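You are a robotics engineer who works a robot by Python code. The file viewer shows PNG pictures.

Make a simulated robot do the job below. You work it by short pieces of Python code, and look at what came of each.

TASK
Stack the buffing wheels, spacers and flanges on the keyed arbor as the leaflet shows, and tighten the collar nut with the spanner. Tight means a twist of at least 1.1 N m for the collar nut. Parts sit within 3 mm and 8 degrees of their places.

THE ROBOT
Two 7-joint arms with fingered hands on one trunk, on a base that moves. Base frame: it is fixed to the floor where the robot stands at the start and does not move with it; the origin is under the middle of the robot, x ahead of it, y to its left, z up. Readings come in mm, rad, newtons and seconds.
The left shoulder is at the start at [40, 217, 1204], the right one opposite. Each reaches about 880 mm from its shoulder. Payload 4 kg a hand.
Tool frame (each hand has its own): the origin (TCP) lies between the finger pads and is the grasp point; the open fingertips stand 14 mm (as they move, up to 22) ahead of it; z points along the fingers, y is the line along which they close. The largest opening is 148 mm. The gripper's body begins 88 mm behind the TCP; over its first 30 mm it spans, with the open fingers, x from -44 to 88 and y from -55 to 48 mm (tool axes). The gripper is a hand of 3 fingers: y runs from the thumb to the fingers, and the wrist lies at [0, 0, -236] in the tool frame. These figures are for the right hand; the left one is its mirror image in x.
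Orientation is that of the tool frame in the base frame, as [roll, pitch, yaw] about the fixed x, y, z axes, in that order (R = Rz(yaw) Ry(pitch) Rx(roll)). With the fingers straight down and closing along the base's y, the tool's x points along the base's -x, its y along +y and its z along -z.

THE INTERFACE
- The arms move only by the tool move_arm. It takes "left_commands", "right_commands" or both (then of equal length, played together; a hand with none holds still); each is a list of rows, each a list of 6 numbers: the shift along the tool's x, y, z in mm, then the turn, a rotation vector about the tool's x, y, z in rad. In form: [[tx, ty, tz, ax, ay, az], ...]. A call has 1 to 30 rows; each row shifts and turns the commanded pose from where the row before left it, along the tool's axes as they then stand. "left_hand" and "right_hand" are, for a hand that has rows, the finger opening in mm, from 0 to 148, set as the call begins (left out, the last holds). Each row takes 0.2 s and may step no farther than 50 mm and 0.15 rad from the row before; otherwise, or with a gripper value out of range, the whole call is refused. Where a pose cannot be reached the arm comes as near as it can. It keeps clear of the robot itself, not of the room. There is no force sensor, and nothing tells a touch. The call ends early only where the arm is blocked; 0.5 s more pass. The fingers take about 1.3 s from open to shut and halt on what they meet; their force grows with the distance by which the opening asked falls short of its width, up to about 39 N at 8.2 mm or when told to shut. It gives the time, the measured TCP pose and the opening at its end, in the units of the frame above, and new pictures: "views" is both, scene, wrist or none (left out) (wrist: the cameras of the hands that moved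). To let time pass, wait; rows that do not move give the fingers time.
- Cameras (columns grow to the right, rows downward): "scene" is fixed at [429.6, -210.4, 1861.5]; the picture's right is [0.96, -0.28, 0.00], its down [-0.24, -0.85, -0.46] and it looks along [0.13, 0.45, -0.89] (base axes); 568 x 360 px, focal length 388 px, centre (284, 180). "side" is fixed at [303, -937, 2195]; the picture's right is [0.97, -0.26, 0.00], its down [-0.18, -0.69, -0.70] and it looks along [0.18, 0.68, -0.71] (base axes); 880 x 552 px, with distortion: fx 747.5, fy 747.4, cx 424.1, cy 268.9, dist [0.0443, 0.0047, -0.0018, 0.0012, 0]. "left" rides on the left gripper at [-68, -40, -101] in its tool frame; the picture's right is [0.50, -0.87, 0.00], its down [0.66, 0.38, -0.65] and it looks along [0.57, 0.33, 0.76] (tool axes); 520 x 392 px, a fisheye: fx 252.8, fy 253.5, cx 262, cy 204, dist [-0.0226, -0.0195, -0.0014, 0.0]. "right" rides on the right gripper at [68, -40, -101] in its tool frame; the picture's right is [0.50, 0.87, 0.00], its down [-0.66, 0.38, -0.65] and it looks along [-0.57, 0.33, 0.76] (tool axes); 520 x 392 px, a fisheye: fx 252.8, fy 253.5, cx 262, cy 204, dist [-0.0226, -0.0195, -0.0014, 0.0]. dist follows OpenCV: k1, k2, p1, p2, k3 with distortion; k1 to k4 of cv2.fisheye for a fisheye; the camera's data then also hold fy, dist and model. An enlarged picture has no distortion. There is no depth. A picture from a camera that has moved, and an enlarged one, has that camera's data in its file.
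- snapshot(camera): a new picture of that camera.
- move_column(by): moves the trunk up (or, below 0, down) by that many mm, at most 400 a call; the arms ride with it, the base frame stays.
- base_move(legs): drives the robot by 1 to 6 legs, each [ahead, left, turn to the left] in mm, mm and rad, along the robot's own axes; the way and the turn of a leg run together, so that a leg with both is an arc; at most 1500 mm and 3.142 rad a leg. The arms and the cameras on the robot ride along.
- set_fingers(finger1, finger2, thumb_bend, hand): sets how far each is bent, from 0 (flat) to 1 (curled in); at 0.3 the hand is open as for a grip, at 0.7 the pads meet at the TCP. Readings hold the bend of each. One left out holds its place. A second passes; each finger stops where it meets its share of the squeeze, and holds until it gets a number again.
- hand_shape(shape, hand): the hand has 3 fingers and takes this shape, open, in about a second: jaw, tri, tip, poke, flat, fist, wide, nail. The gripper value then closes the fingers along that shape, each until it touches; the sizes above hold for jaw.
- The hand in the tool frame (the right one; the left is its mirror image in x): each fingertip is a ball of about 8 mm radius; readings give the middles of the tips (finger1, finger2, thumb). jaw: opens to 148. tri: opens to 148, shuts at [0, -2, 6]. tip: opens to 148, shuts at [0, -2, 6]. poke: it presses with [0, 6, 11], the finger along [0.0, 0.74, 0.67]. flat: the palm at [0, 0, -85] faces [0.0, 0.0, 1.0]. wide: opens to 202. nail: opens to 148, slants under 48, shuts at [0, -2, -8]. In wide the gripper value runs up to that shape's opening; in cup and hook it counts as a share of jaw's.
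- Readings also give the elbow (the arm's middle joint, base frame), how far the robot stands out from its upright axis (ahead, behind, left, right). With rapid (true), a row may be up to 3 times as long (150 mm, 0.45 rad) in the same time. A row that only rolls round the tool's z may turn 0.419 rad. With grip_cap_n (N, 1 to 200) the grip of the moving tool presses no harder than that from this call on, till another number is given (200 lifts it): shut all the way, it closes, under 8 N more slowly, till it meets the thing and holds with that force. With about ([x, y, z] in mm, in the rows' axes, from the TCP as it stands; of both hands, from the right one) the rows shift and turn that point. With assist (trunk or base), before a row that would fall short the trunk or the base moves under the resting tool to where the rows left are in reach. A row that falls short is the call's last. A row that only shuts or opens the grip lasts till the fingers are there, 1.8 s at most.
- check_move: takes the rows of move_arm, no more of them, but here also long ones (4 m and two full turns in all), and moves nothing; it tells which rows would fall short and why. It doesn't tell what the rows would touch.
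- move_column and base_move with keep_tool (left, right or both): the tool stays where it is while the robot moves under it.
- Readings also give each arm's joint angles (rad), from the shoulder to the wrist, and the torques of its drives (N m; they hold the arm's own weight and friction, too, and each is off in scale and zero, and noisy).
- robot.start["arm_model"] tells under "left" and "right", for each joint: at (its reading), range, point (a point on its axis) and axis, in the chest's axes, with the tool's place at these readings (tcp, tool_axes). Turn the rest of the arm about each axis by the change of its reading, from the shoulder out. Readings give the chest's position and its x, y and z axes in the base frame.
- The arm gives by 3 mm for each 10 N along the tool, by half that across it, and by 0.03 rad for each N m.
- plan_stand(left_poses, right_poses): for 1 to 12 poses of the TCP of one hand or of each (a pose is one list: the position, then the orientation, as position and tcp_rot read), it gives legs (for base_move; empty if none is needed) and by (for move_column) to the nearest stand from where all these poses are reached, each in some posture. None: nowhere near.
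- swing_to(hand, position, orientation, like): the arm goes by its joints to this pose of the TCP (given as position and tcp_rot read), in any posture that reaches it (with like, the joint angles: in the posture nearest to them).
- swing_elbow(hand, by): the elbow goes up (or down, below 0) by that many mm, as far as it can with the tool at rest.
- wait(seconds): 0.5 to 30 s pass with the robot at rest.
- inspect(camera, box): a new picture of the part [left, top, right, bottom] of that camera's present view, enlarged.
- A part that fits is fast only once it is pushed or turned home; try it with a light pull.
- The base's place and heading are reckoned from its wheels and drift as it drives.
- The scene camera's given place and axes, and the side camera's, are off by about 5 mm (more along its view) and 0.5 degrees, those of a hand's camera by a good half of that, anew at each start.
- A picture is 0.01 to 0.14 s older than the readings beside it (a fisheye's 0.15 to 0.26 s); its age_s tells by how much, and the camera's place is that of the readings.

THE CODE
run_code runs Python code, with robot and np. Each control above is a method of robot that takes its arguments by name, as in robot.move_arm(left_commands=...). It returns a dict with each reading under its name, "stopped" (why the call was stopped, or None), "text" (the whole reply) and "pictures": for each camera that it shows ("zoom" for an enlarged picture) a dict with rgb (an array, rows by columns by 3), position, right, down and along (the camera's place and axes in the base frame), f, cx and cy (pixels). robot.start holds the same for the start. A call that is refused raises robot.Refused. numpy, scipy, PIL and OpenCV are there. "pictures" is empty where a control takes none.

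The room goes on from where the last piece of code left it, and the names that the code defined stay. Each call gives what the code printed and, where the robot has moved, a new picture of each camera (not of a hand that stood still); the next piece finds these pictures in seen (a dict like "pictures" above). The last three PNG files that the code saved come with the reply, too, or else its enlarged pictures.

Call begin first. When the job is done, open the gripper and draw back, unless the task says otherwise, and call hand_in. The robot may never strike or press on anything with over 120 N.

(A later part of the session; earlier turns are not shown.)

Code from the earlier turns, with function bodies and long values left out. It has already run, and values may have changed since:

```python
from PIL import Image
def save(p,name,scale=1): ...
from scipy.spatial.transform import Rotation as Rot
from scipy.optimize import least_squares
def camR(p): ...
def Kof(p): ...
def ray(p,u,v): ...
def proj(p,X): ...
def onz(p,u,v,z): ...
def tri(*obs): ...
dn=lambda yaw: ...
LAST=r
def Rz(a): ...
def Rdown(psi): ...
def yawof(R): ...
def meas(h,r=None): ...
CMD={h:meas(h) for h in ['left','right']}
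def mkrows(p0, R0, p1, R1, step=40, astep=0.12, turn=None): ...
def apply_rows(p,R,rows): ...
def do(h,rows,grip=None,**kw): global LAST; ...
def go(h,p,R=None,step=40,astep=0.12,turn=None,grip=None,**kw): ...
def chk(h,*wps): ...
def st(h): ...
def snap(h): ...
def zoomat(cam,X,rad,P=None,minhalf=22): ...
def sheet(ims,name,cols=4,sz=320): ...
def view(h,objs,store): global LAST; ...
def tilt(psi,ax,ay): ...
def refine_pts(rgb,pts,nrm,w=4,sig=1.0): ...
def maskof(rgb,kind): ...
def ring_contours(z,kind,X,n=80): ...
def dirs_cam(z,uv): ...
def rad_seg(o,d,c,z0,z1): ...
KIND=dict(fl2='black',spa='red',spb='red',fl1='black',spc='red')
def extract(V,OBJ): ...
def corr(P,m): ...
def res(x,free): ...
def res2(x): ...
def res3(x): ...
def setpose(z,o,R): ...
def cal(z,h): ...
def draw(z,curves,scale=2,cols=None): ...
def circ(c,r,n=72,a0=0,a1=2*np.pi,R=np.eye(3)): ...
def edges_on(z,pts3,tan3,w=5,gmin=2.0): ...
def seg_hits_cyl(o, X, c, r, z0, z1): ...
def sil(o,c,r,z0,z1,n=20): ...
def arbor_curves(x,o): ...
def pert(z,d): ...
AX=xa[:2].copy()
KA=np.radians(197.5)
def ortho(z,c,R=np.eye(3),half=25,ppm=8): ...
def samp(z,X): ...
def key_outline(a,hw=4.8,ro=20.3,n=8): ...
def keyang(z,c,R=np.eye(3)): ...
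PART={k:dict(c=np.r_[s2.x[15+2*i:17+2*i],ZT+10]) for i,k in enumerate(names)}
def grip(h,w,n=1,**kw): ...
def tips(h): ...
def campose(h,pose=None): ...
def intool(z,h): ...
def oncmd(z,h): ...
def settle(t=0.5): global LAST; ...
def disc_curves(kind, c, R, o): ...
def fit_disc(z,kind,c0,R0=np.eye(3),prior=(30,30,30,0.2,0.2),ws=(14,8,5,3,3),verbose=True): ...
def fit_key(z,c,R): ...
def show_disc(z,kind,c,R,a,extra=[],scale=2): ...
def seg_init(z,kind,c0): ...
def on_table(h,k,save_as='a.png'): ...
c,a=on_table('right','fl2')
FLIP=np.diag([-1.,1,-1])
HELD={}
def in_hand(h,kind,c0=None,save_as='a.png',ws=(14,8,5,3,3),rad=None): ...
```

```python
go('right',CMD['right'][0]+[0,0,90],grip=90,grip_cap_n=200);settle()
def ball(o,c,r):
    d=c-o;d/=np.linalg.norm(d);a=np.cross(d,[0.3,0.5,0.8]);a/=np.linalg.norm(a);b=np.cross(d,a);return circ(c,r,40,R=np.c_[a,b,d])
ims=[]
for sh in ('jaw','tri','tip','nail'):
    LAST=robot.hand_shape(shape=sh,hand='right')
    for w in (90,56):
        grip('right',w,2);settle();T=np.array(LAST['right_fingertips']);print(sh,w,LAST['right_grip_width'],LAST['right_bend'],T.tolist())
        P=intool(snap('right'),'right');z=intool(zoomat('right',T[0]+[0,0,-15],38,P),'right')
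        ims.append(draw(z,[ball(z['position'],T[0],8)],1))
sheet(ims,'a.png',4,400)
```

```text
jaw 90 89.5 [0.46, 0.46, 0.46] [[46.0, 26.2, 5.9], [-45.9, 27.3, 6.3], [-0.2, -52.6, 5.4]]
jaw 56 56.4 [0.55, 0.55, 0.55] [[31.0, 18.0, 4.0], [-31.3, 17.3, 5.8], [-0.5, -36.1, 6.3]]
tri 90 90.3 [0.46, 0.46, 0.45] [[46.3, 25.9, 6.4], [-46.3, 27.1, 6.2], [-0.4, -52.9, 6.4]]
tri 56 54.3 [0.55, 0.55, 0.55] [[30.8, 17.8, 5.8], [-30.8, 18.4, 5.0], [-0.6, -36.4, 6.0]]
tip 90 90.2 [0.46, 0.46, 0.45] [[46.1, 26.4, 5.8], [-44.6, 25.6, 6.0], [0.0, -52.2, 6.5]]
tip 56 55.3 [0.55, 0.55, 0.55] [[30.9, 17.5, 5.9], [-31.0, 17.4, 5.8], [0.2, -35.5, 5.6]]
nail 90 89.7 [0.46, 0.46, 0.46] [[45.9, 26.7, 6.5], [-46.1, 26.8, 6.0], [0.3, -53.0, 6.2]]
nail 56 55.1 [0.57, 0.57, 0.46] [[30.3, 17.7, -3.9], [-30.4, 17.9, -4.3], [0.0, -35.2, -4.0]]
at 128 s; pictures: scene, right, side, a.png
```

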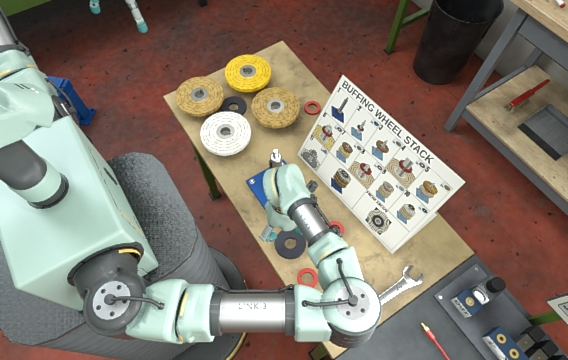

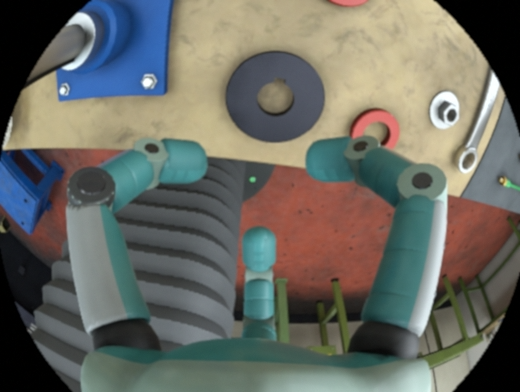

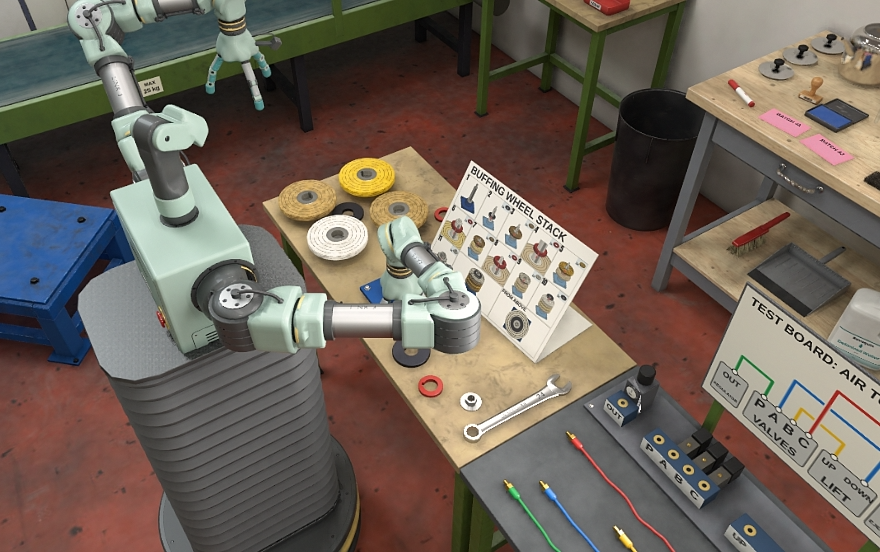

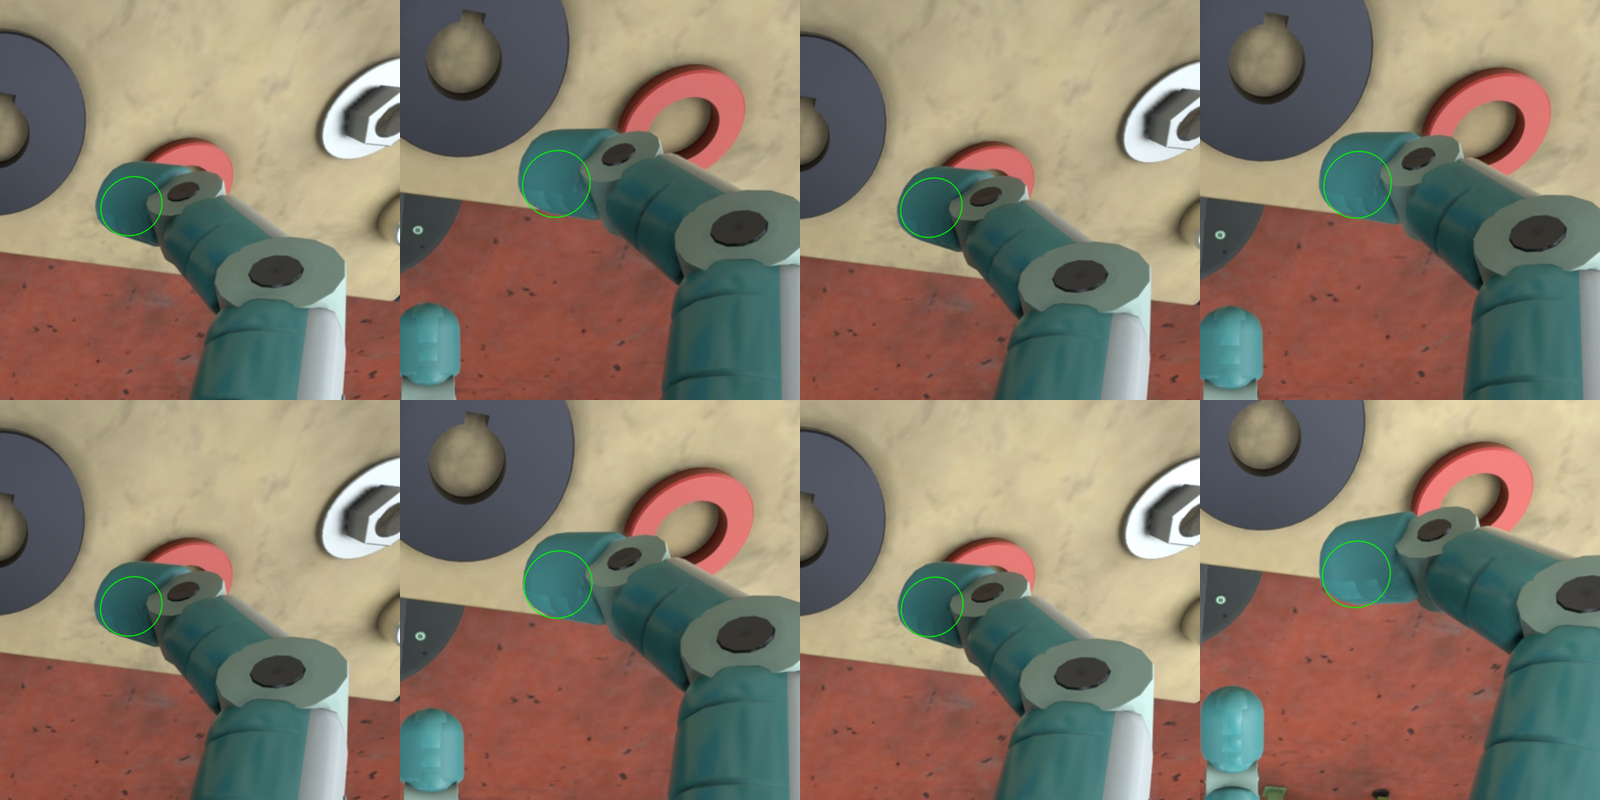

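```python
LAST=robot.hand_shape(shape='tri',hand='right');grip('right',106,2);settle()
PART['fl2']['c']=np.array([550,125,807.5])
c,a=on_table('right','fl2')
go('right',[c[0],c[1],828],step=20);settle()
c,a=on_table('right','fl2');st('right')
go('right',[c[0],c[1],815],step=5);settle();st('right')
in_hand('right','black',c0=[0,0,7],save_as=None)
for w in (92,88,84):
    grip('right',w,2);settle();print(w,LAST['right_grip_width'],LAST['right_fingertips']);st('right')
    in_hand('right','black',c0=[0,0,7],save_as='b.png')
```

```text
fit [557.222 129.145 807.884] tilt [ 0.043 -0.009] inl 122/140 med 0.16
fl2 moved [7.222 4.145 0.384] key 15.9 (was 21.8) score 0.95
 fit [555.921 128.567 807.825] tilt [ 0.085 -0.173] inl 129/140 med 0.22
fl2 moved [-1.301 -0.578 -0.059] key 16.5 (was 15.9) score 0.92
right p [556.3 129.9 828.2] yaw 176.0 err [-0.922  0.755  0.2  ] rot err(deg) [ 0.034 -0.002  0.047] grip 104.8 q [1.415, 0.672, -1.855, 2.032, -2.309, 1.534, -0.243] chest z 1205.2
right p [555.8 129.6 814.8] yaw 176.0 err [-0.121  1.033 -0.2  ] rot err(deg) [ 0.034 -0.002  0.047] grip 104.8 q [1.389, 0.667, -1.864, 2.018, -2.328, 1.515, -0.236] chest z 1205.2
 fit [-0.545  0.172  7.666] tilt [-0.08   0.009] inl 126/140 med 0.24
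 key in hand 200.7 score 0.93
92 92.9 [[46.4, 27.3, 6.4], [-45.7, 26.9, 6.2], [0.2, -54.5, 5.1]]
right p [555.8 129.6 814.9] yaw 176.0 err [-0.121  1.033 -0.1  ] rot err(deg) [ 0.034 -0.002  0.047] grip 92.9 q [1.389, 0.667, -1.864, 2.018, -2.328, 1.515, -0.236] chest z 1205.2
 fit [-0.564 -0.092  7.803] tilt [-0.009 -0.035] inl 127/140 med 0.24
 key in hand 200.7 score 0.93
88 88.9 [[44.2, 26.2, 6.2], [-45.8, 26.2, 5.9], [0.8, -51.3, 6.0]]
right p [555.9 129.5 814.9] yaw 176.0 err [-0.021  0.933 -0.1  ] rot err(deg) [ 0.034 -0.002  0.047] grip 88.9 q [1.389, 0.668, -1.864, 2.018, -2.328, 1.515, -0.236] chest z 1205.2
 fit [-0.61  -0.19   7.804] tilt [-0.024 -0.047] inl 126/140 med 0.26
 key in hand 200.9 score 0.94
84 84.1 [[43.9, 24.9, 6.2], [-43.3, 24.6, 6.1], [-0.3, -50.0, 5.7]]
right p [555.9 129.6 814.7] yaw 176.0 err [-0.021  1.033 -0.3  ] rot err(deg) [ 0.034 -0.002  0.047] grip 84.1 q [1.389, 0.667, -1.864, 2.016, -2.33, 1.517, -0.236] chest z 1205.2
 fit [-0.662 -0.184  7.681] tilt [-0.062 -0.019] inl 126/140 med 0.24
 key in hand 200.7 score 0.93
at 140 s; pictures: scene, right, side, a.png, b.png
```

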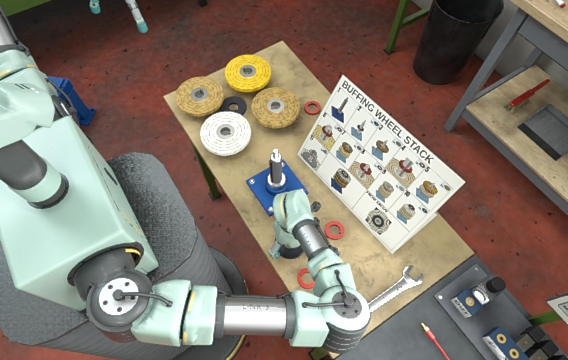

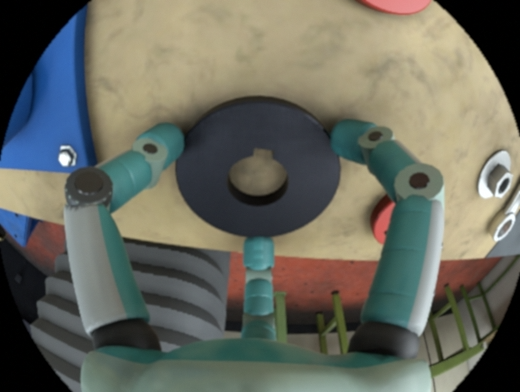

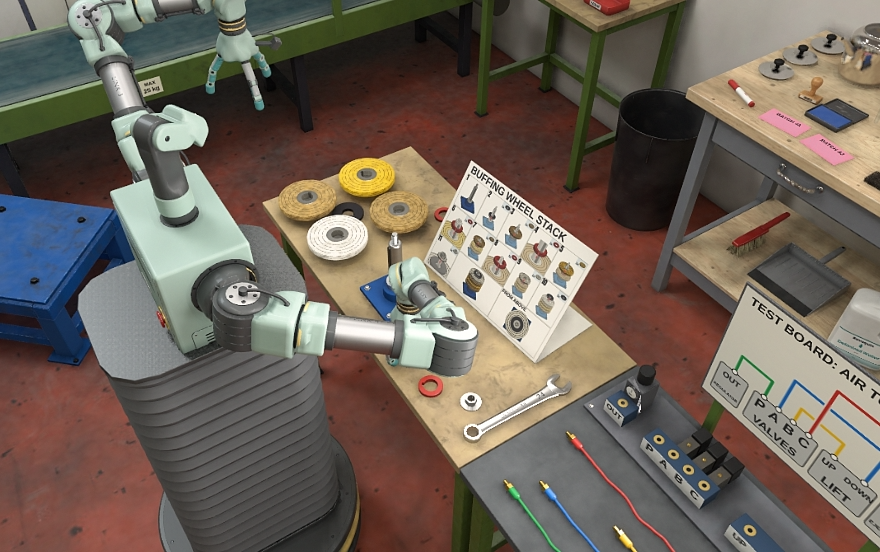

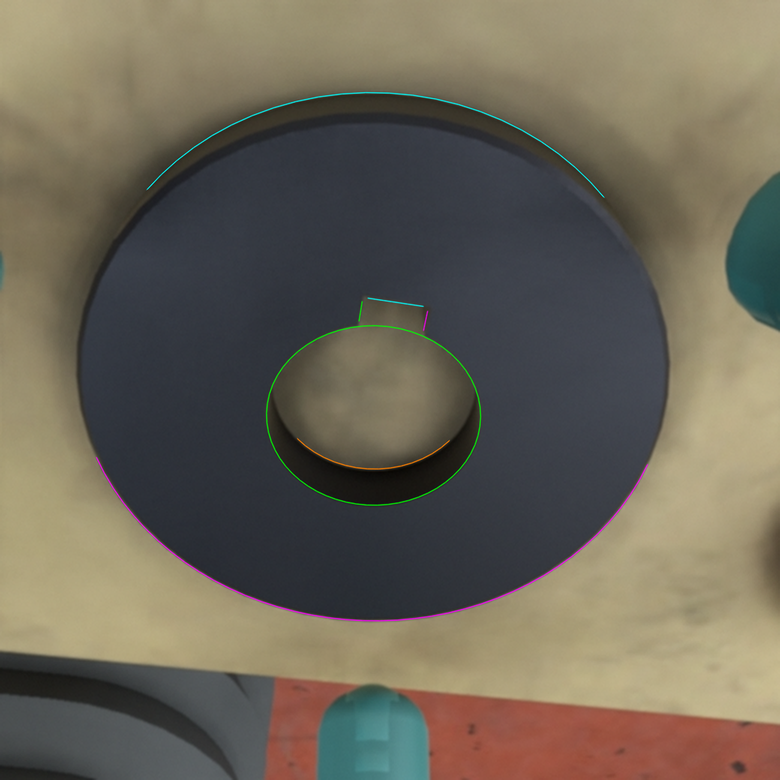

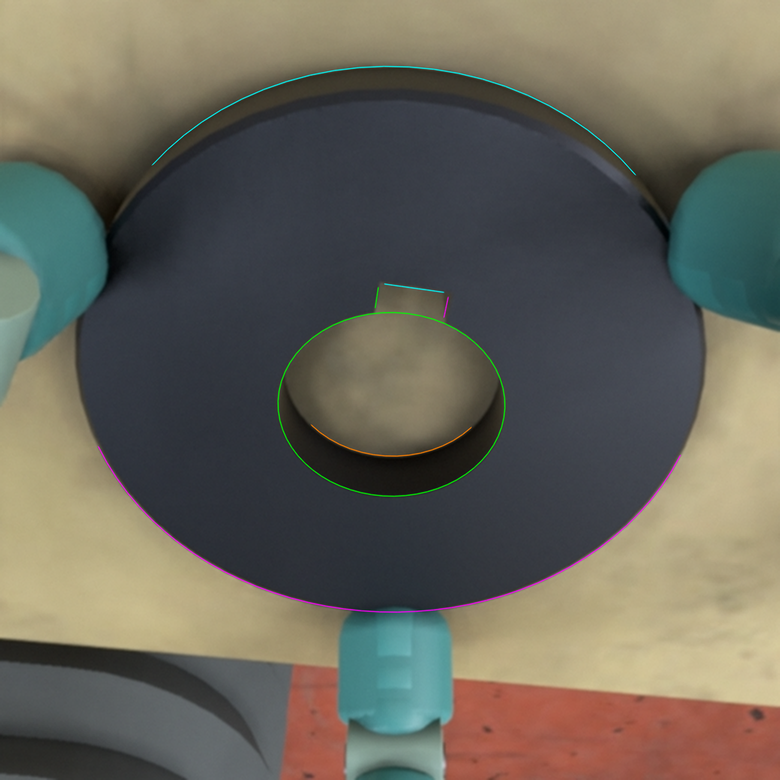

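```python
grip('right',92,2);go('right',CMD['right'][0]+[0,0,-1.0],step=5);settle();st('right')
for w in (86,82,78):
    grip('right',w,2);settle();T=np.array(LAST['right_fingertips']);print(w,LAST['right_grip_width'],np.hypot(T[:,0],T[:,1]),T[:,2],LAST['right_position'],LAST['right_joint torques'])
    in_hand('right','black',c0=[0,0,7],save_as='b.png')
go('right',CMD['right'][0]+[0,0,4],step=2);settle();st('right');T=np.array(LAST['right_fingertips']);print(np.hypot(T[:,0],T[:,1]),T[:,2])
in_hand('right','black',c0=[0,0,8],save_as='a.png');
```

```text
right p [556.2 129.7 814.4] yaw 176.0 err [0.279 1.133 0.4  ] rot err(deg) [-0.099 -0.108  0.046] grip 91.5 q [1.389, 0.667, -1.864, 2.014, -2.33, 1.517, -0.237] chest z 1205.2
86 86.0 [51.835 51.028 51.5  ] [6.1 6.5 5.1] [555.2, 128.9, 814.7] [14.05, -0.1, 4.71, 1.28, 0.05, -0.11, 0.04]
 fit [-0.979  0.019  7.234] tilt [-0.1   -0.041] inl 126/140 med 0.24
 key in hand 200.9 score 0.93
82 83.6 [49.329 50.799 49.702] [5.6 5.7 5.8] [555.2, 128.8, 814.6] [13.84, 0.06, 4.95, 1.47, -0.06, -0.25, 0.13]
 fit [-0.913 -0.22   7.131] tilt [-0.107  0.017] inl 124/140 med 0.24
 key in hand 200.8 score 0.94
78 82.1 [49.329 49.085 49.   ] [5.6 6.5 5. ] [555.3, 129.0, 814.5] [13.76, 0.41, 4.74, 1.34, 0.05, -0.14, 0.02]
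 fit [-1.049 -0.005  7.039] tilt [-0.088 -0.102] inl 124/140 med 0.24
 key in hand 200.9 score 0.93
right p [556.  129.1 816.8] yaw 176.0 err [ 0.079  0.533 -1.2  ] rot err(deg) [ 0.034 -0.002  0.047] grip 82.2 q [1.393, 0.668, -1.862, 2.019, -2.327, 1.518, -0.237] chest z 1205.2
[48.957 49.085 49.   ] [6.4 6.5 5. ]
 fit [-0.947 -0.096  7.127] tilt [-0.131  0.032] inl 115/140 med 0.27
 key in hand 200.9 score 0.94
at 148 s; pictures: scene, side, b.png, a.png
```

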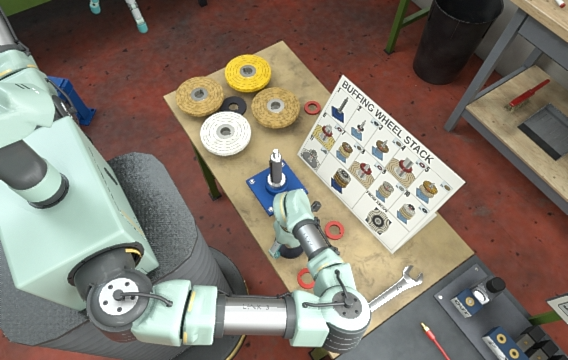

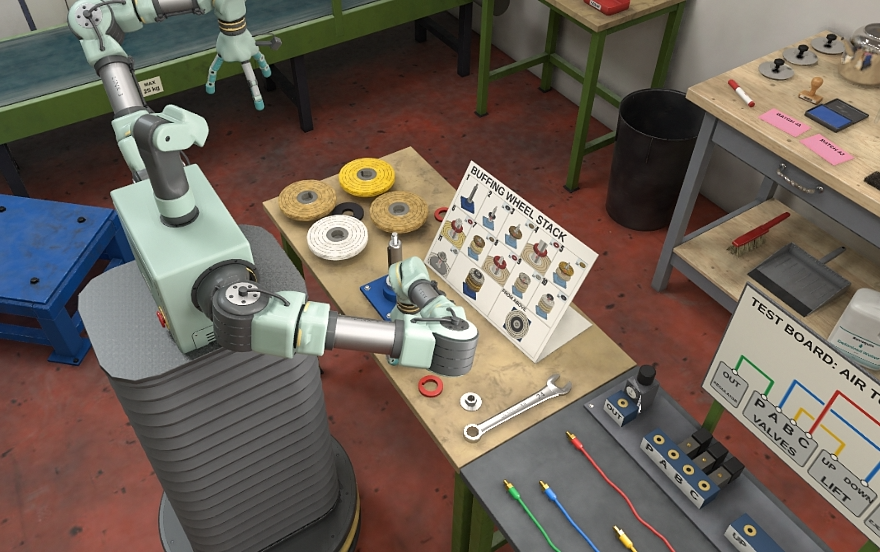

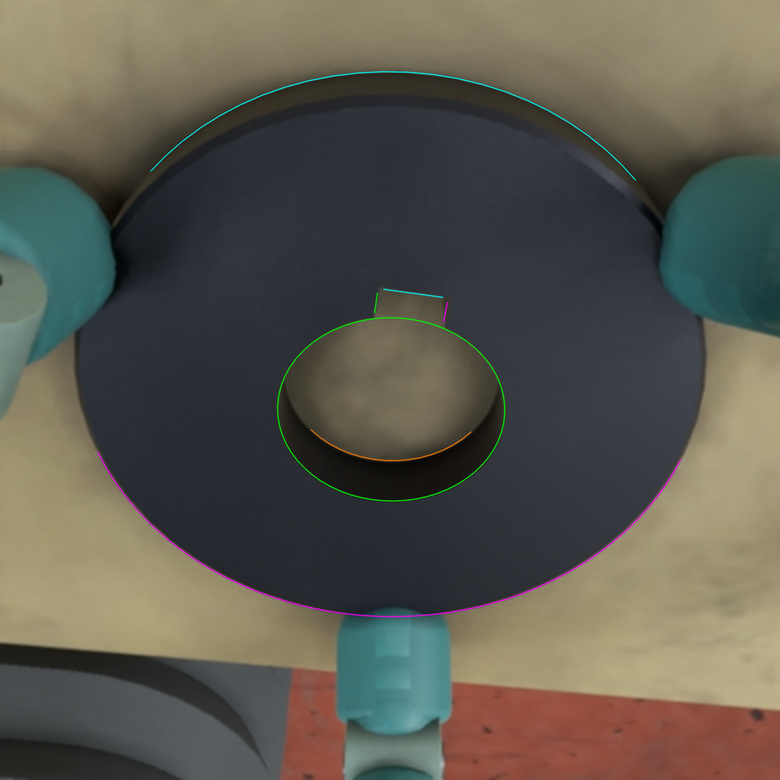

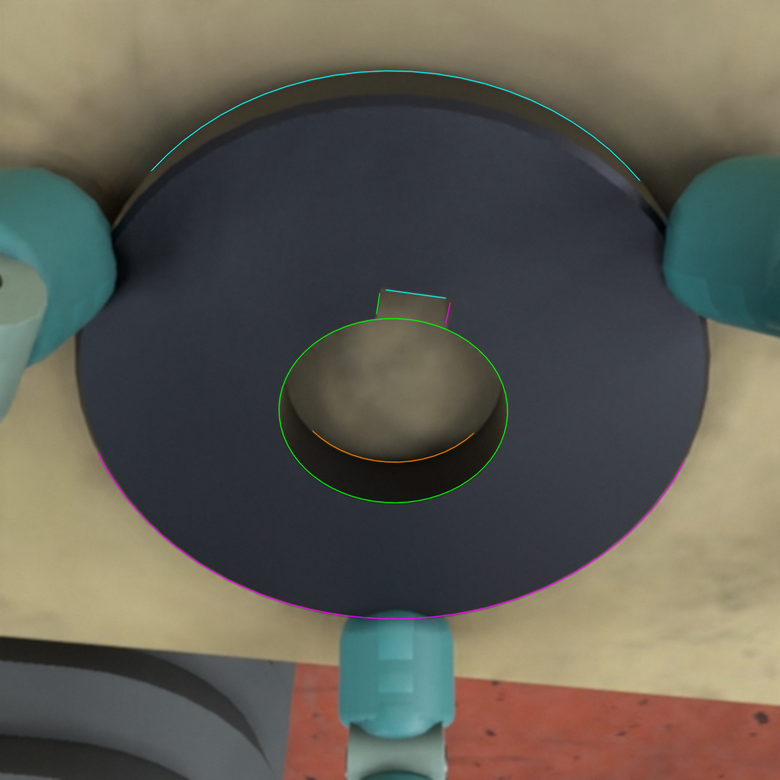

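```python
go('right',CMD['right'][0]+[0,0,3],step=2)
for i in range(3):
    settle(3);in_hand('right','black',c0=[-1,0,7.2],save_as=None,ws=(8,5,3));T=np.array(LAST['right_fingertips']);print(LAST['right_grip_width'],np.hypot(T[:,0],T[:,1]),T[:,2],LAST['right_position'])
# short shake test, low over the bench
do('right',[[8,0,0,0,0,0],[-8,0,0,0,0,0],[0,8,0,0,0,0],[0,-8,0,0,0,0],[0,0,-5,0,0,0],[0,0,5,0,0,0]]);settle()
in_hand('right','black',c0=[-1,0,7.2],save_as='a.png',ws=(8,5,3));st('right')
```

```text
fit [-1.176 -0.082  7.194] tilt [-0.062 -0.075] inl 123/140 med 0.21
 key in hand 199.8 score 0.94
82.1 [48.757 48.7   49.   ] [6.3 6.  5. ] [553.9, 129.0, 821.3]
 fit [-1.099 -0.072  7.219] tilt [-0.097 -0.045] inl 121/140 med 0.22
 key in hand 200.0 score 0.93
82.2 [49.653 49.77  49.   ] [6.  5.5 5. ] [553.9, 129.0, 821.3]
 fit [-0.729 -0.107  7.181] tilt [-0.049 -0.18 ] inl 119/140 med 0.21
 key in hand 200.7 score 0.94
82.1 [49.304 49.77  49.   ] [5.4 5.5 5. ] [553.9, 129.0, 821.3]
 fit [-0.856 -0.051  7.203] tilt [-0.069 -0.166] inl 120/140 med 0.23
 key in hand 200.3 score 0.94
right p [555.5 127.7 820.9] yaw 176.0 err [-0.421 -0.867 -0.1  ] rot err(deg) [ 0.034 -0.002  0.047] grip 82.1 q [1.4, 0.672, -1.859, 2.028, -2.323, 1.525, -0.239] chest z 1205.2
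at 160 s; pictures: scene, right, side, a.png
```

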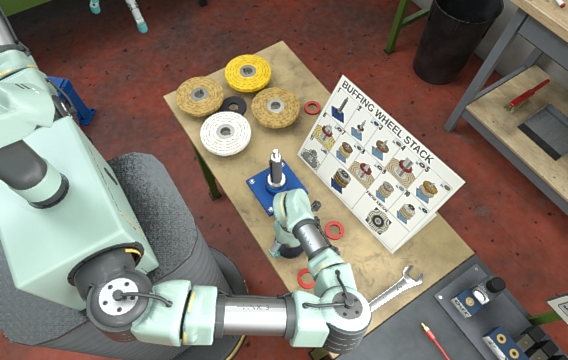

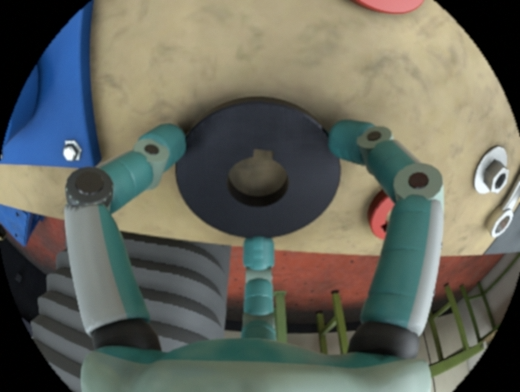

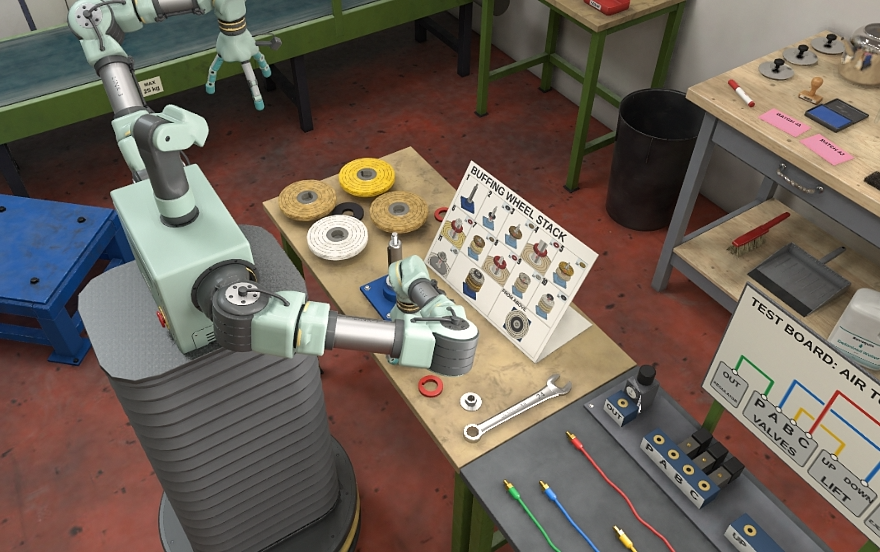

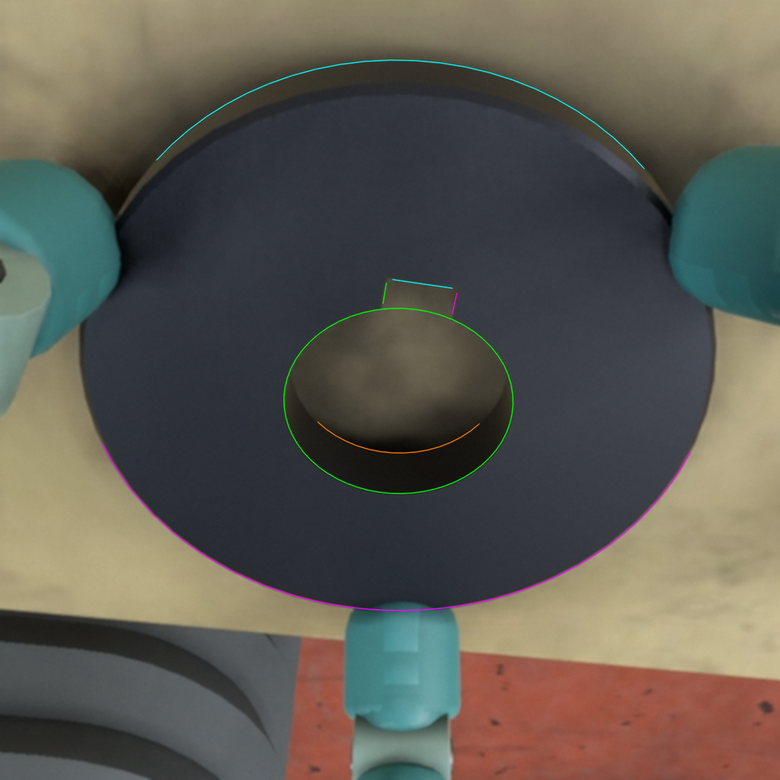

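```python
def smooth(h,p1,R1=None,vmax=25,amax=0.1,turn=None,**kw):
    p0,R0=CMD[h];p1=np.array(p1,float)
    if R1 is None: R1=R0
    elif np.ndim(R1)==0: R1=Rdown(R1)
    if turn is None:
        turn=yawof(R1)-yawof(R0); turn=(turn+np.pi)%(2*np.pi)-np.pi
    rest=Rot.from_matrix((Rz(turn)@R0).T@R1).as_rotvec()
    n=int(max(2,np.ceil(1.5*np.linalg.norm(p1-p0)/vmax),np.ceil(1.5*(abs(turn)+np.linalg.norm(rest))/amax)))
    rows=[];pp,Rp=p0,R0
    for i in range(1,n+1):
        s=i/n;s=s*s*(3-2*s);p=p0+(p1-p0)*s;R=Rz(turn*s)@R0@Rot.from_rotvec(rest*s).as_matrix()
        rows.append([float(x) for x in np.r_[Rp.T@(p-pp),Rot.from_matrix(Rp.T@R).as_rotvec()]]);pp,Rp=p,R
    return do(h,rows,**kw)
def place_pose(h,ztop,ax=None,ka=None):
    # tool pose that puts the held disc's top-face centre on the axis at ztop, keyway along the key
    H=HELD[h];ax=AXH[h] if ax is None else ax;ka=KAH[h] if ka is None else ka
    R=Rz(ka)@H['R'].T;return np.r_[ax,ztop]-R@H['c'],R
AXH={'right':AX.copy()};KAH={'right':KA}
p,R=place_pose('right',1040);print(p,np.degrees(yawof(R)))
smooth('right',CMD['right'][0]+[10,0,10])
y0=yawof(CMD['right'][1]);y1=yawof(R)
smooth('right',CMD['right'][0],(y0+y1)/2,amax=0.18);smooth('right',CMD['right'][0],R,amax=0.18)
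in_hand('right','black',c0=HELD['right']['c'],save_as=None,ws=(8,5,3))
q=CMD['right'][0].copy();q[2]=p[2]
print(chk('right',(q,R),(p,R),(p-[0,0,120],R)))
smooth('right',q);smooth('right',p,R);settle();st('right')
in_hand('right','black',c0=HELD['right']['c'],ws=(8,5,3));
```

```text
[ 565.531  312.362 1047.206] -2.843719415227945
 fit [-0.954 -0.028  7.376] tilt [-0.075 -0.206] inl 124/140 med 0.21
 key in hand 200.3 score 0.83
every row is in reach
right fingertips at the last pose, as now bent (base frame): [[523.0, 339.0, 922.0], [609.0, 336.0, 922.0], [563.0, 264.0, 923.0]]
right p [ 564.5  311.8 1048.4] yaw -2.7 err [-1.031 -0.562  1.194] rot err(deg) [0.148 0.228 0.173] grip 82.2 q [1.555, 0.185, -1.285, 1.637, -2.438, 2.346, 2.487] chest z 1204.0
 fit [-1.092 -0.011  7.703] tilt [ 0.353 -0.06 ] inl 129/140 med 0.31
 key in hand 201.0 score 0.86
at 174 s; pictures: scene, right, side, a.png
```

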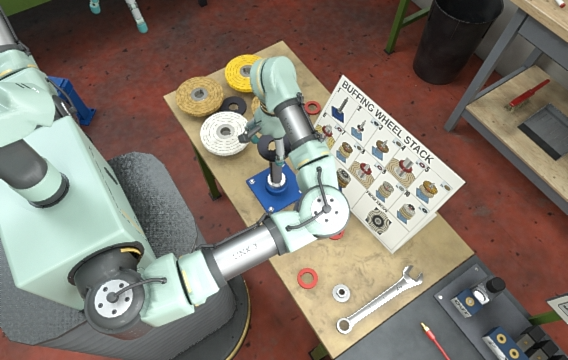

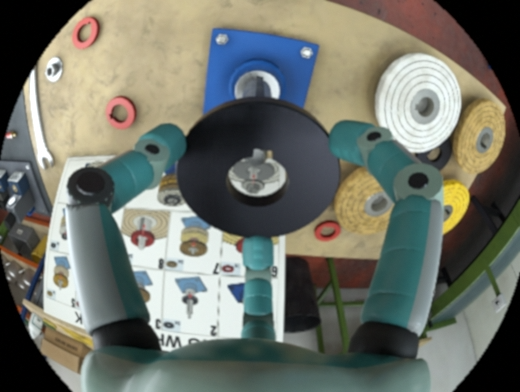

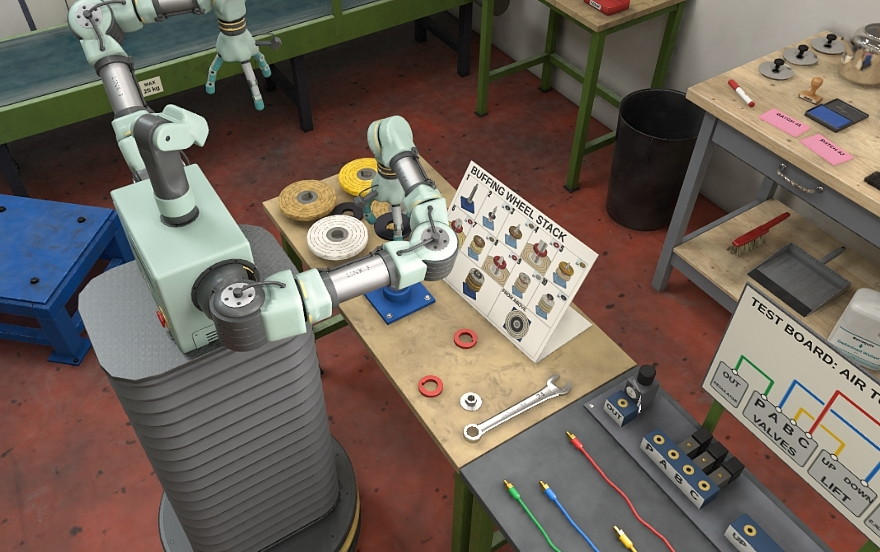

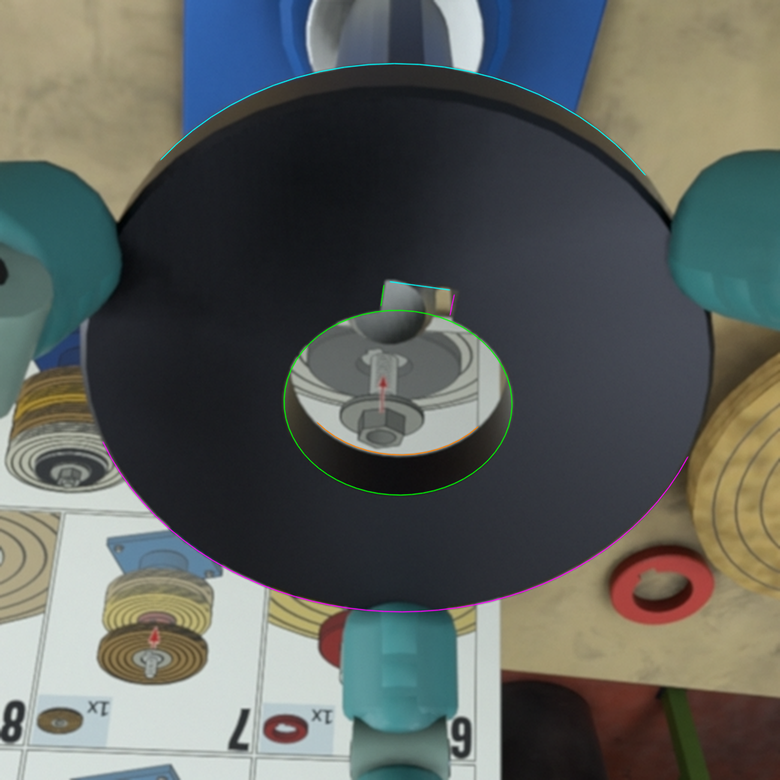

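```python
def stud_curves(c,R,o,low=True):
    # c: stud top centre, R: frame with z up the arbor
    ol=R.T@(o-c);cur=[circ([0,0,0],6.16,48)]+sil(ol,np.zeros(2),7.88,-16,-3.5,8)
    return [c+k@R.T for k in cur]
def fit_stud(z,c0,R,zsig=0.6,ws=(16,9,5,3)):
    c=np.array(c0,float);o=z['position']
    for w in ws:
        cur=stud_curves(c,R,o);P=np.vstack(cur);Tn=np.vstack([np.gradient(k,axis=0) for k in cur])
        p,n,ok=edges_on(z,P,Tn/np.linalg.norm(Tn,axis=1)[:,None],w=w);L=P-c
        def f(x):
            r=((proj(z,L+x)-p)*n).sum(1)[ok]/(w/6);return np.r_[np.sign(r)*np.sqrt(np.log1p(r*r))/3,(x-c0)@R/np.array([5,5,zsig])]
        c=least_squares(f,c).x
    r=((proj(z,L+c)-p)*n).sum(1)[ok];return c,(abs(r)<1.2).sum(),len(P)
def align(h,save_as='a.png',zsig=0.3):
    H=HELD[h];kind=H['kind']
    z=in_hand(h,kind,c0=H['c'],save_as=None,ws=(8,5,3,3));H=HELD[h]
    p,R=CMD[h];c0=R.T@(np.r_[AXH[h],1012.0]-p)
    z2=intool(zoomat(h,(c0+H['c'])/2,27,intool(snap(h),h)),h)
    cs,n,N=fit_stud(z2,c0,R.T,zsig)
    sw=p+R@cs;hw=p+R@(H['c']-H['R'][:,2]*(10 if kind in('black','red') else 20))
    kw=R@H['R'][:,0];nw=R@H['R'][:,2]
    print(' stud',sw,'inl %d/%d'%(n,N),'bore bottom',hw,'offset',(sw-hw)[:2],'key %.1f'%(np.degrees(np.arctan2(kw[1],kw[0]))%360),'tilt',np.degrees(nw[:2]))
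    if save_as: save(draw(z2,[circ(H['c'],16.43,R=H['R'])]+stud_curves(cs,R.T,z2['position'])+[H['c']+k@H['R'].T for k in key_outline(0,4.65,20.3)]),save_as,0.75)
    return sw,hw
p,R=place_pose('right',998);smooth('right',p,R,vmax=15);settle();st('right')
sw,hw=align('right')
```

```text
right p [ 563.3  312.8 1006.9] yaw -3.3 err [-1.984  0.396  1.196] rot err(deg) [0.154 0.103 0.241] grip 82.2 q [1.477, 0.187, -1.311, 1.655, -2.485, 2.293, 2.531] chest z 1204.0
 fit [-1.09  -0.03   7.668] tilt [0.38  0.116] inl 102/140 med 0.35
 key in hand 17.7 score 0.93
 stud [ 566.765  310.5   1011.819] inl 55/64 bore bottom [566.329 312.266 988.035] offset [ 0.436 -1.766] key 14.2 tilt [ 0.173 -0.037]
at 176 s; pictures: scene, right, side, a.png
```

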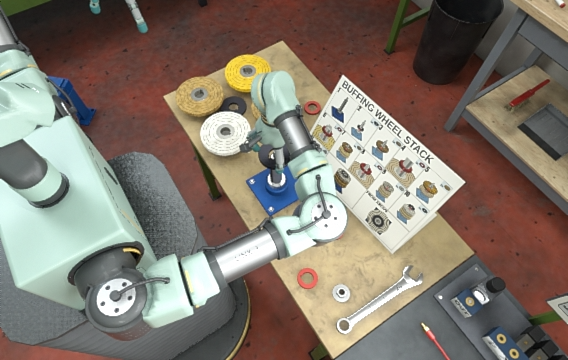

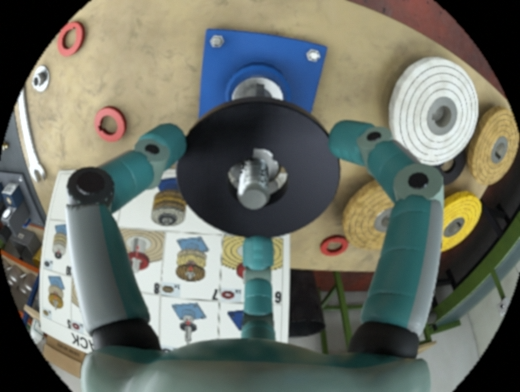

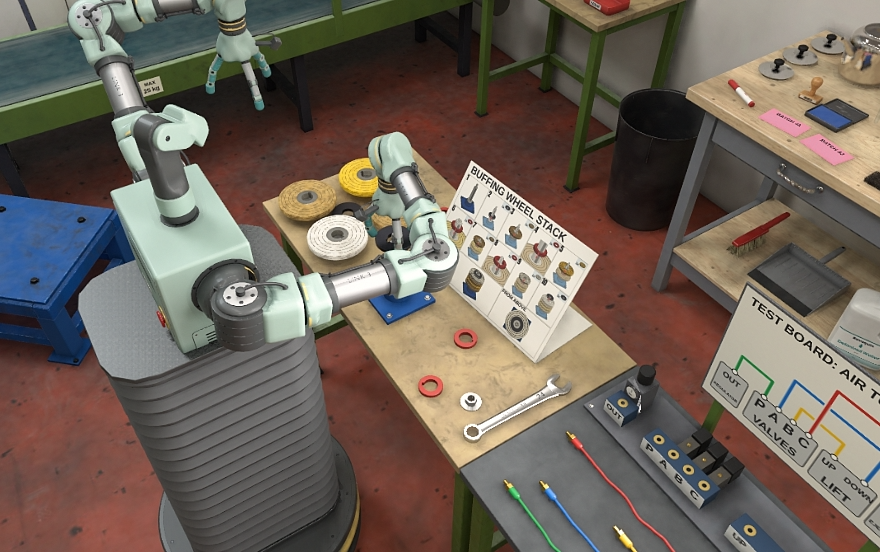

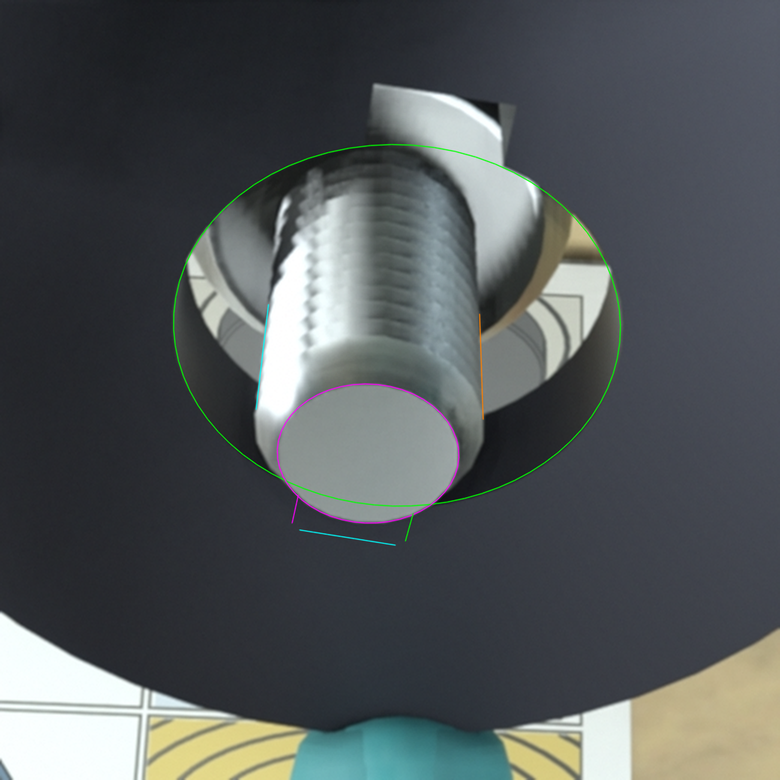

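```python
def fit_key(z,c,R,a0=None):
    a,sc=keyang(z,c,R) if a0 is None else (a0,1.)
    for w in ((5,3) if a0 is None else (9,5,3)):
        cur=[c+k@R.T for k in key_outline(a,4.65,20.3)];P=np.vstack(cur);Tn=np.vstack([np.gradient(k,axis=0) for k in cur])
        p,n,ok=edges_on(z,P,Tn/np.linalg.norm(Tn,axis=1)[:,None],w=w);ok[16:]=False
        if ok.sum()<5: break
        a=least_squares(lambda x:((proj(z,c+np.vstack(key_outline(x[0],4.65,20.3))@R.T)-p)*n).sum(1)[ok],[a],loss='soft_l1').x[0]
    return a,sc
def in_hand(h,kind,c0=None,save_as='a.png',ws=(14,8,5,3,3),rad=None,track=False):
    c0=np.array([0,0,7.]) if c0 is None else np.array(c0,float)
    P=intool(snap(h),h);rad=rad or dict(black=52,red=36).get(kind,60)
    z=intool(zoomat(h,c0,rad,P),h)
    c,R=fit_disc(z,kind,c0,FLIP,prior=(5,5,5,.1,.1),ws=ws);a,sc=fit_key(z,c,R,HELD[h]['a'] if track else None)
    HELD[h]=dict(c=c,R=R@Rz(a),kind=kind,a=a);print(' key in hand %.1f score %.2f'%(np.degrees(a),sc))
    if save_as: save(show_disc(z,kind,c,R,a),save_as,0.75)
    return z
def align(h,save_as='a.png',zsig=0.3,refit=True):
    H=HELD[h];kind=H['kind']
    if refit: z=in_hand(h,kind,c0=H['c'],save_as=None,ws=(8,5,3,3),track=True);H=HELD[h]
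    p,R=CMD[h];c0=R.T@(np.r_[AXH[h],1012.0]-p)
    z2=intool(zoomat(h,(c0+H['c'])/2,max(27,np.linalg.norm(c0-H['c'])*0.35+18),intool(snap(h),h)),h)
    cs,n,N=fit_stud(z2,c0,R.T,zsig)
    sw=p+R@cs;hw=p+R@(H['c']-H['R'][:,2]*(10 if kind in('black','red') else 20))
    kw=R@H['R'][:,0];nw=R@H['R'][:,2]
    print(' stud',sw,'inl %d/%d'%(n,N),'bore bottom',hw,'offset',(sw-hw)[:2],'key %.1f'%(np.degrees(np.arctan2(kw[1],kw[0]))%360),'tilt',np.degrees(nw[:2]))
    if save_as: save(draw(z2,[circ(H['c'],16.43,R=H['R'])]+stud_curves(cs,R.T,z2['position'])+[H['c']+k@H['R'].T for k in key_outline(0,4.65,20.3)]),save_as,0.75)
    return sw,hw
HELD['right']['a']=np.radians(201)
in_hand('right','black',c0=HELD['right']['c'],save_as=None,ws=(8,5,3),track=True)
AXH['right']=sw[:2].copy()
p,R=place_pose('right',995.5);smooth('right',p,R,vmax=5);settle();st('right')
sw,hw=align('right')
```

```text
fit [-1.094 -0.025  7.679] tilt [0.39 0.1 ] inl 103/140 med 0.34
 key in hand 200.9 score 1.00
right p [ 565.4  310.3 1004.4] yaw -3.3 err [-0.264 -0.343  1.224] rot err(deg) [0.2   0.261 0.13 ] grip 82.2 q [1.47, 0.192, -1.312, 1.662, -2.487, 2.29, 2.532] chest z 1204.0
 fit [-1.097 -0.021  7.704] tilt [0.368 0.059] inl 99/140 med 0.31
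 key in hand 201.0 score 1.00
 stud [ 567.191  310.716 1012.069] inl 60/64 bore bottom [566.774 310.499 985.475] offset [0.417 0.216] key 197.6 tilt [-0.04   0.024]
at 177 s; pictures: scene, right, side, a.png
```

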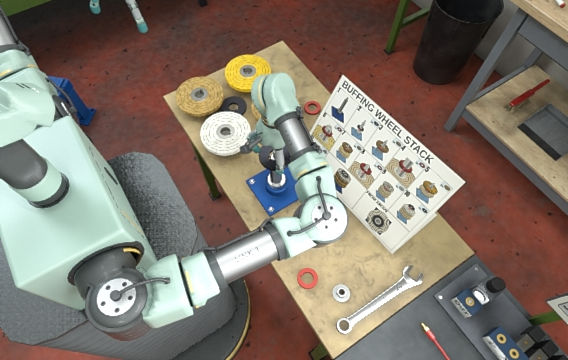

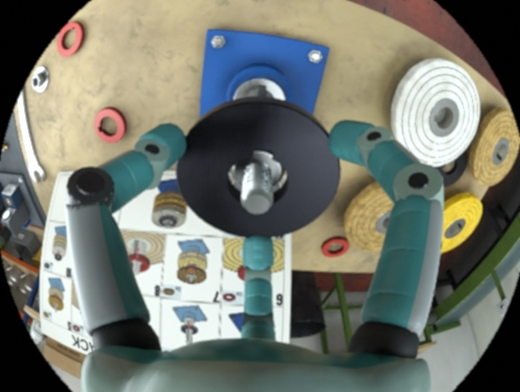

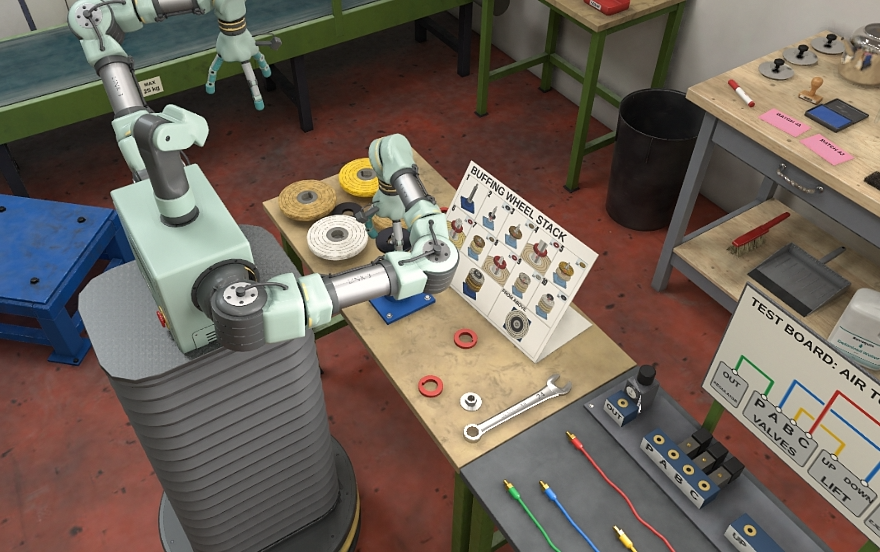

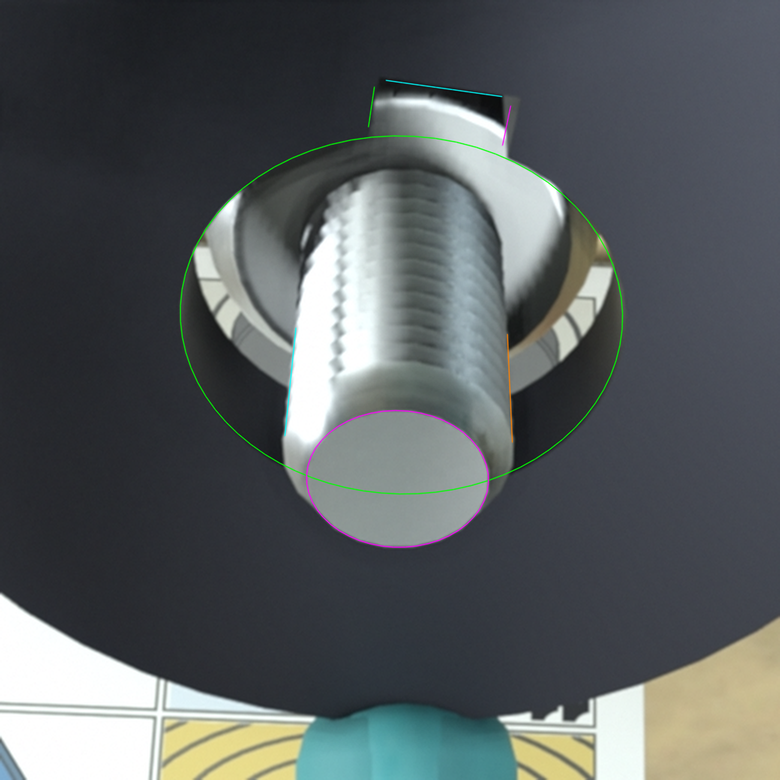

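```python
AXH['right']=AXH['right']+0.7*(sw-hw)[:2]
p,R=place_pose('right',995.5)
ims=[]
for zt_ in (988,980,968):
    q=p.copy();q[2]+=zt_-995.5
    smooth('right',q,R,vmax=3);settle();st('right')
    c_old=HELD['right']['c'].copy()
    sw,hw=align('right');ims.append(np.array(Image.open('a.png')))
    if np.linalg.norm(HELD['right']['c']-c_old)>1.2 or LAST['right_position'][2]-q[2]>3: print('resistance');break
sheet(ims,'a.png',3,500)
```

```text
right p [565.4 311.1 997.1] yaw -3.4 err [-0.558  0.312  1.398] rot err(deg) [0.226 0.103 0.069] grip 82.2 q [1.456, 0.195, -1.316, 1.669, -2.496, 2.281, 2.539] chest z 1204.0
 fit [-1.167  0.116  7.593] tilt [0.318 0.16 ] inl 95/140 med 0.26
 key in hand 201.1 score 1.00
 stud [ 567.12   311.134 1011.813] inl 59/64 bore bottom [567.117 310.776 978.11 ] offset [0.002 0.358] key 197.6 tilt [0.104 0.044]
right p [565.1 311.  988.2] yaw -3.5 err [-0.858  0.212  0.498] rot err(deg) [ 0.333 -0.019 -0.046] grip 82.2 q [1.44, 0.195, -1.321, 1.669, -2.505, 2.269, 2.545] chest z 1204.0
 fit [-1.225  0.179  7.919] tilt [ 0.369 -0.144] inl 91/140 med 0.32
 key in hand 199.4 score 1.00
 stud [ 567.06   310.861 1011.802] inl 59/64 bore bottom [567.233 310.84  969.784] offset [-0.172  0.021] key 195.9 tilt [-0.203  0.011]
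right p [564.3 310.7 976.8] yaw -3.4 err [-1.658 -0.088  1.098] rot err(deg) [0.226 0.103 0.069] grip 82.2 q [1.417, 0.197, -1.328, 1.67, -2.517, 2.251, 2.552] chest z 1204.0
 fit [-1.248  0.005  7.928] tilt [0.434 0.146] inl 84/140 med 0.31
 key in hand 200.0 score 1.00
 stud [ 566.688  310.663 1011.704] inl 48/64 bore bottom [567.195 310.679 957.776] offset [-0.507 -0.016] key 196.6 tilt [ 0.082 -0.071]
at 183 s; pictures: scene, right, side, a.png
```

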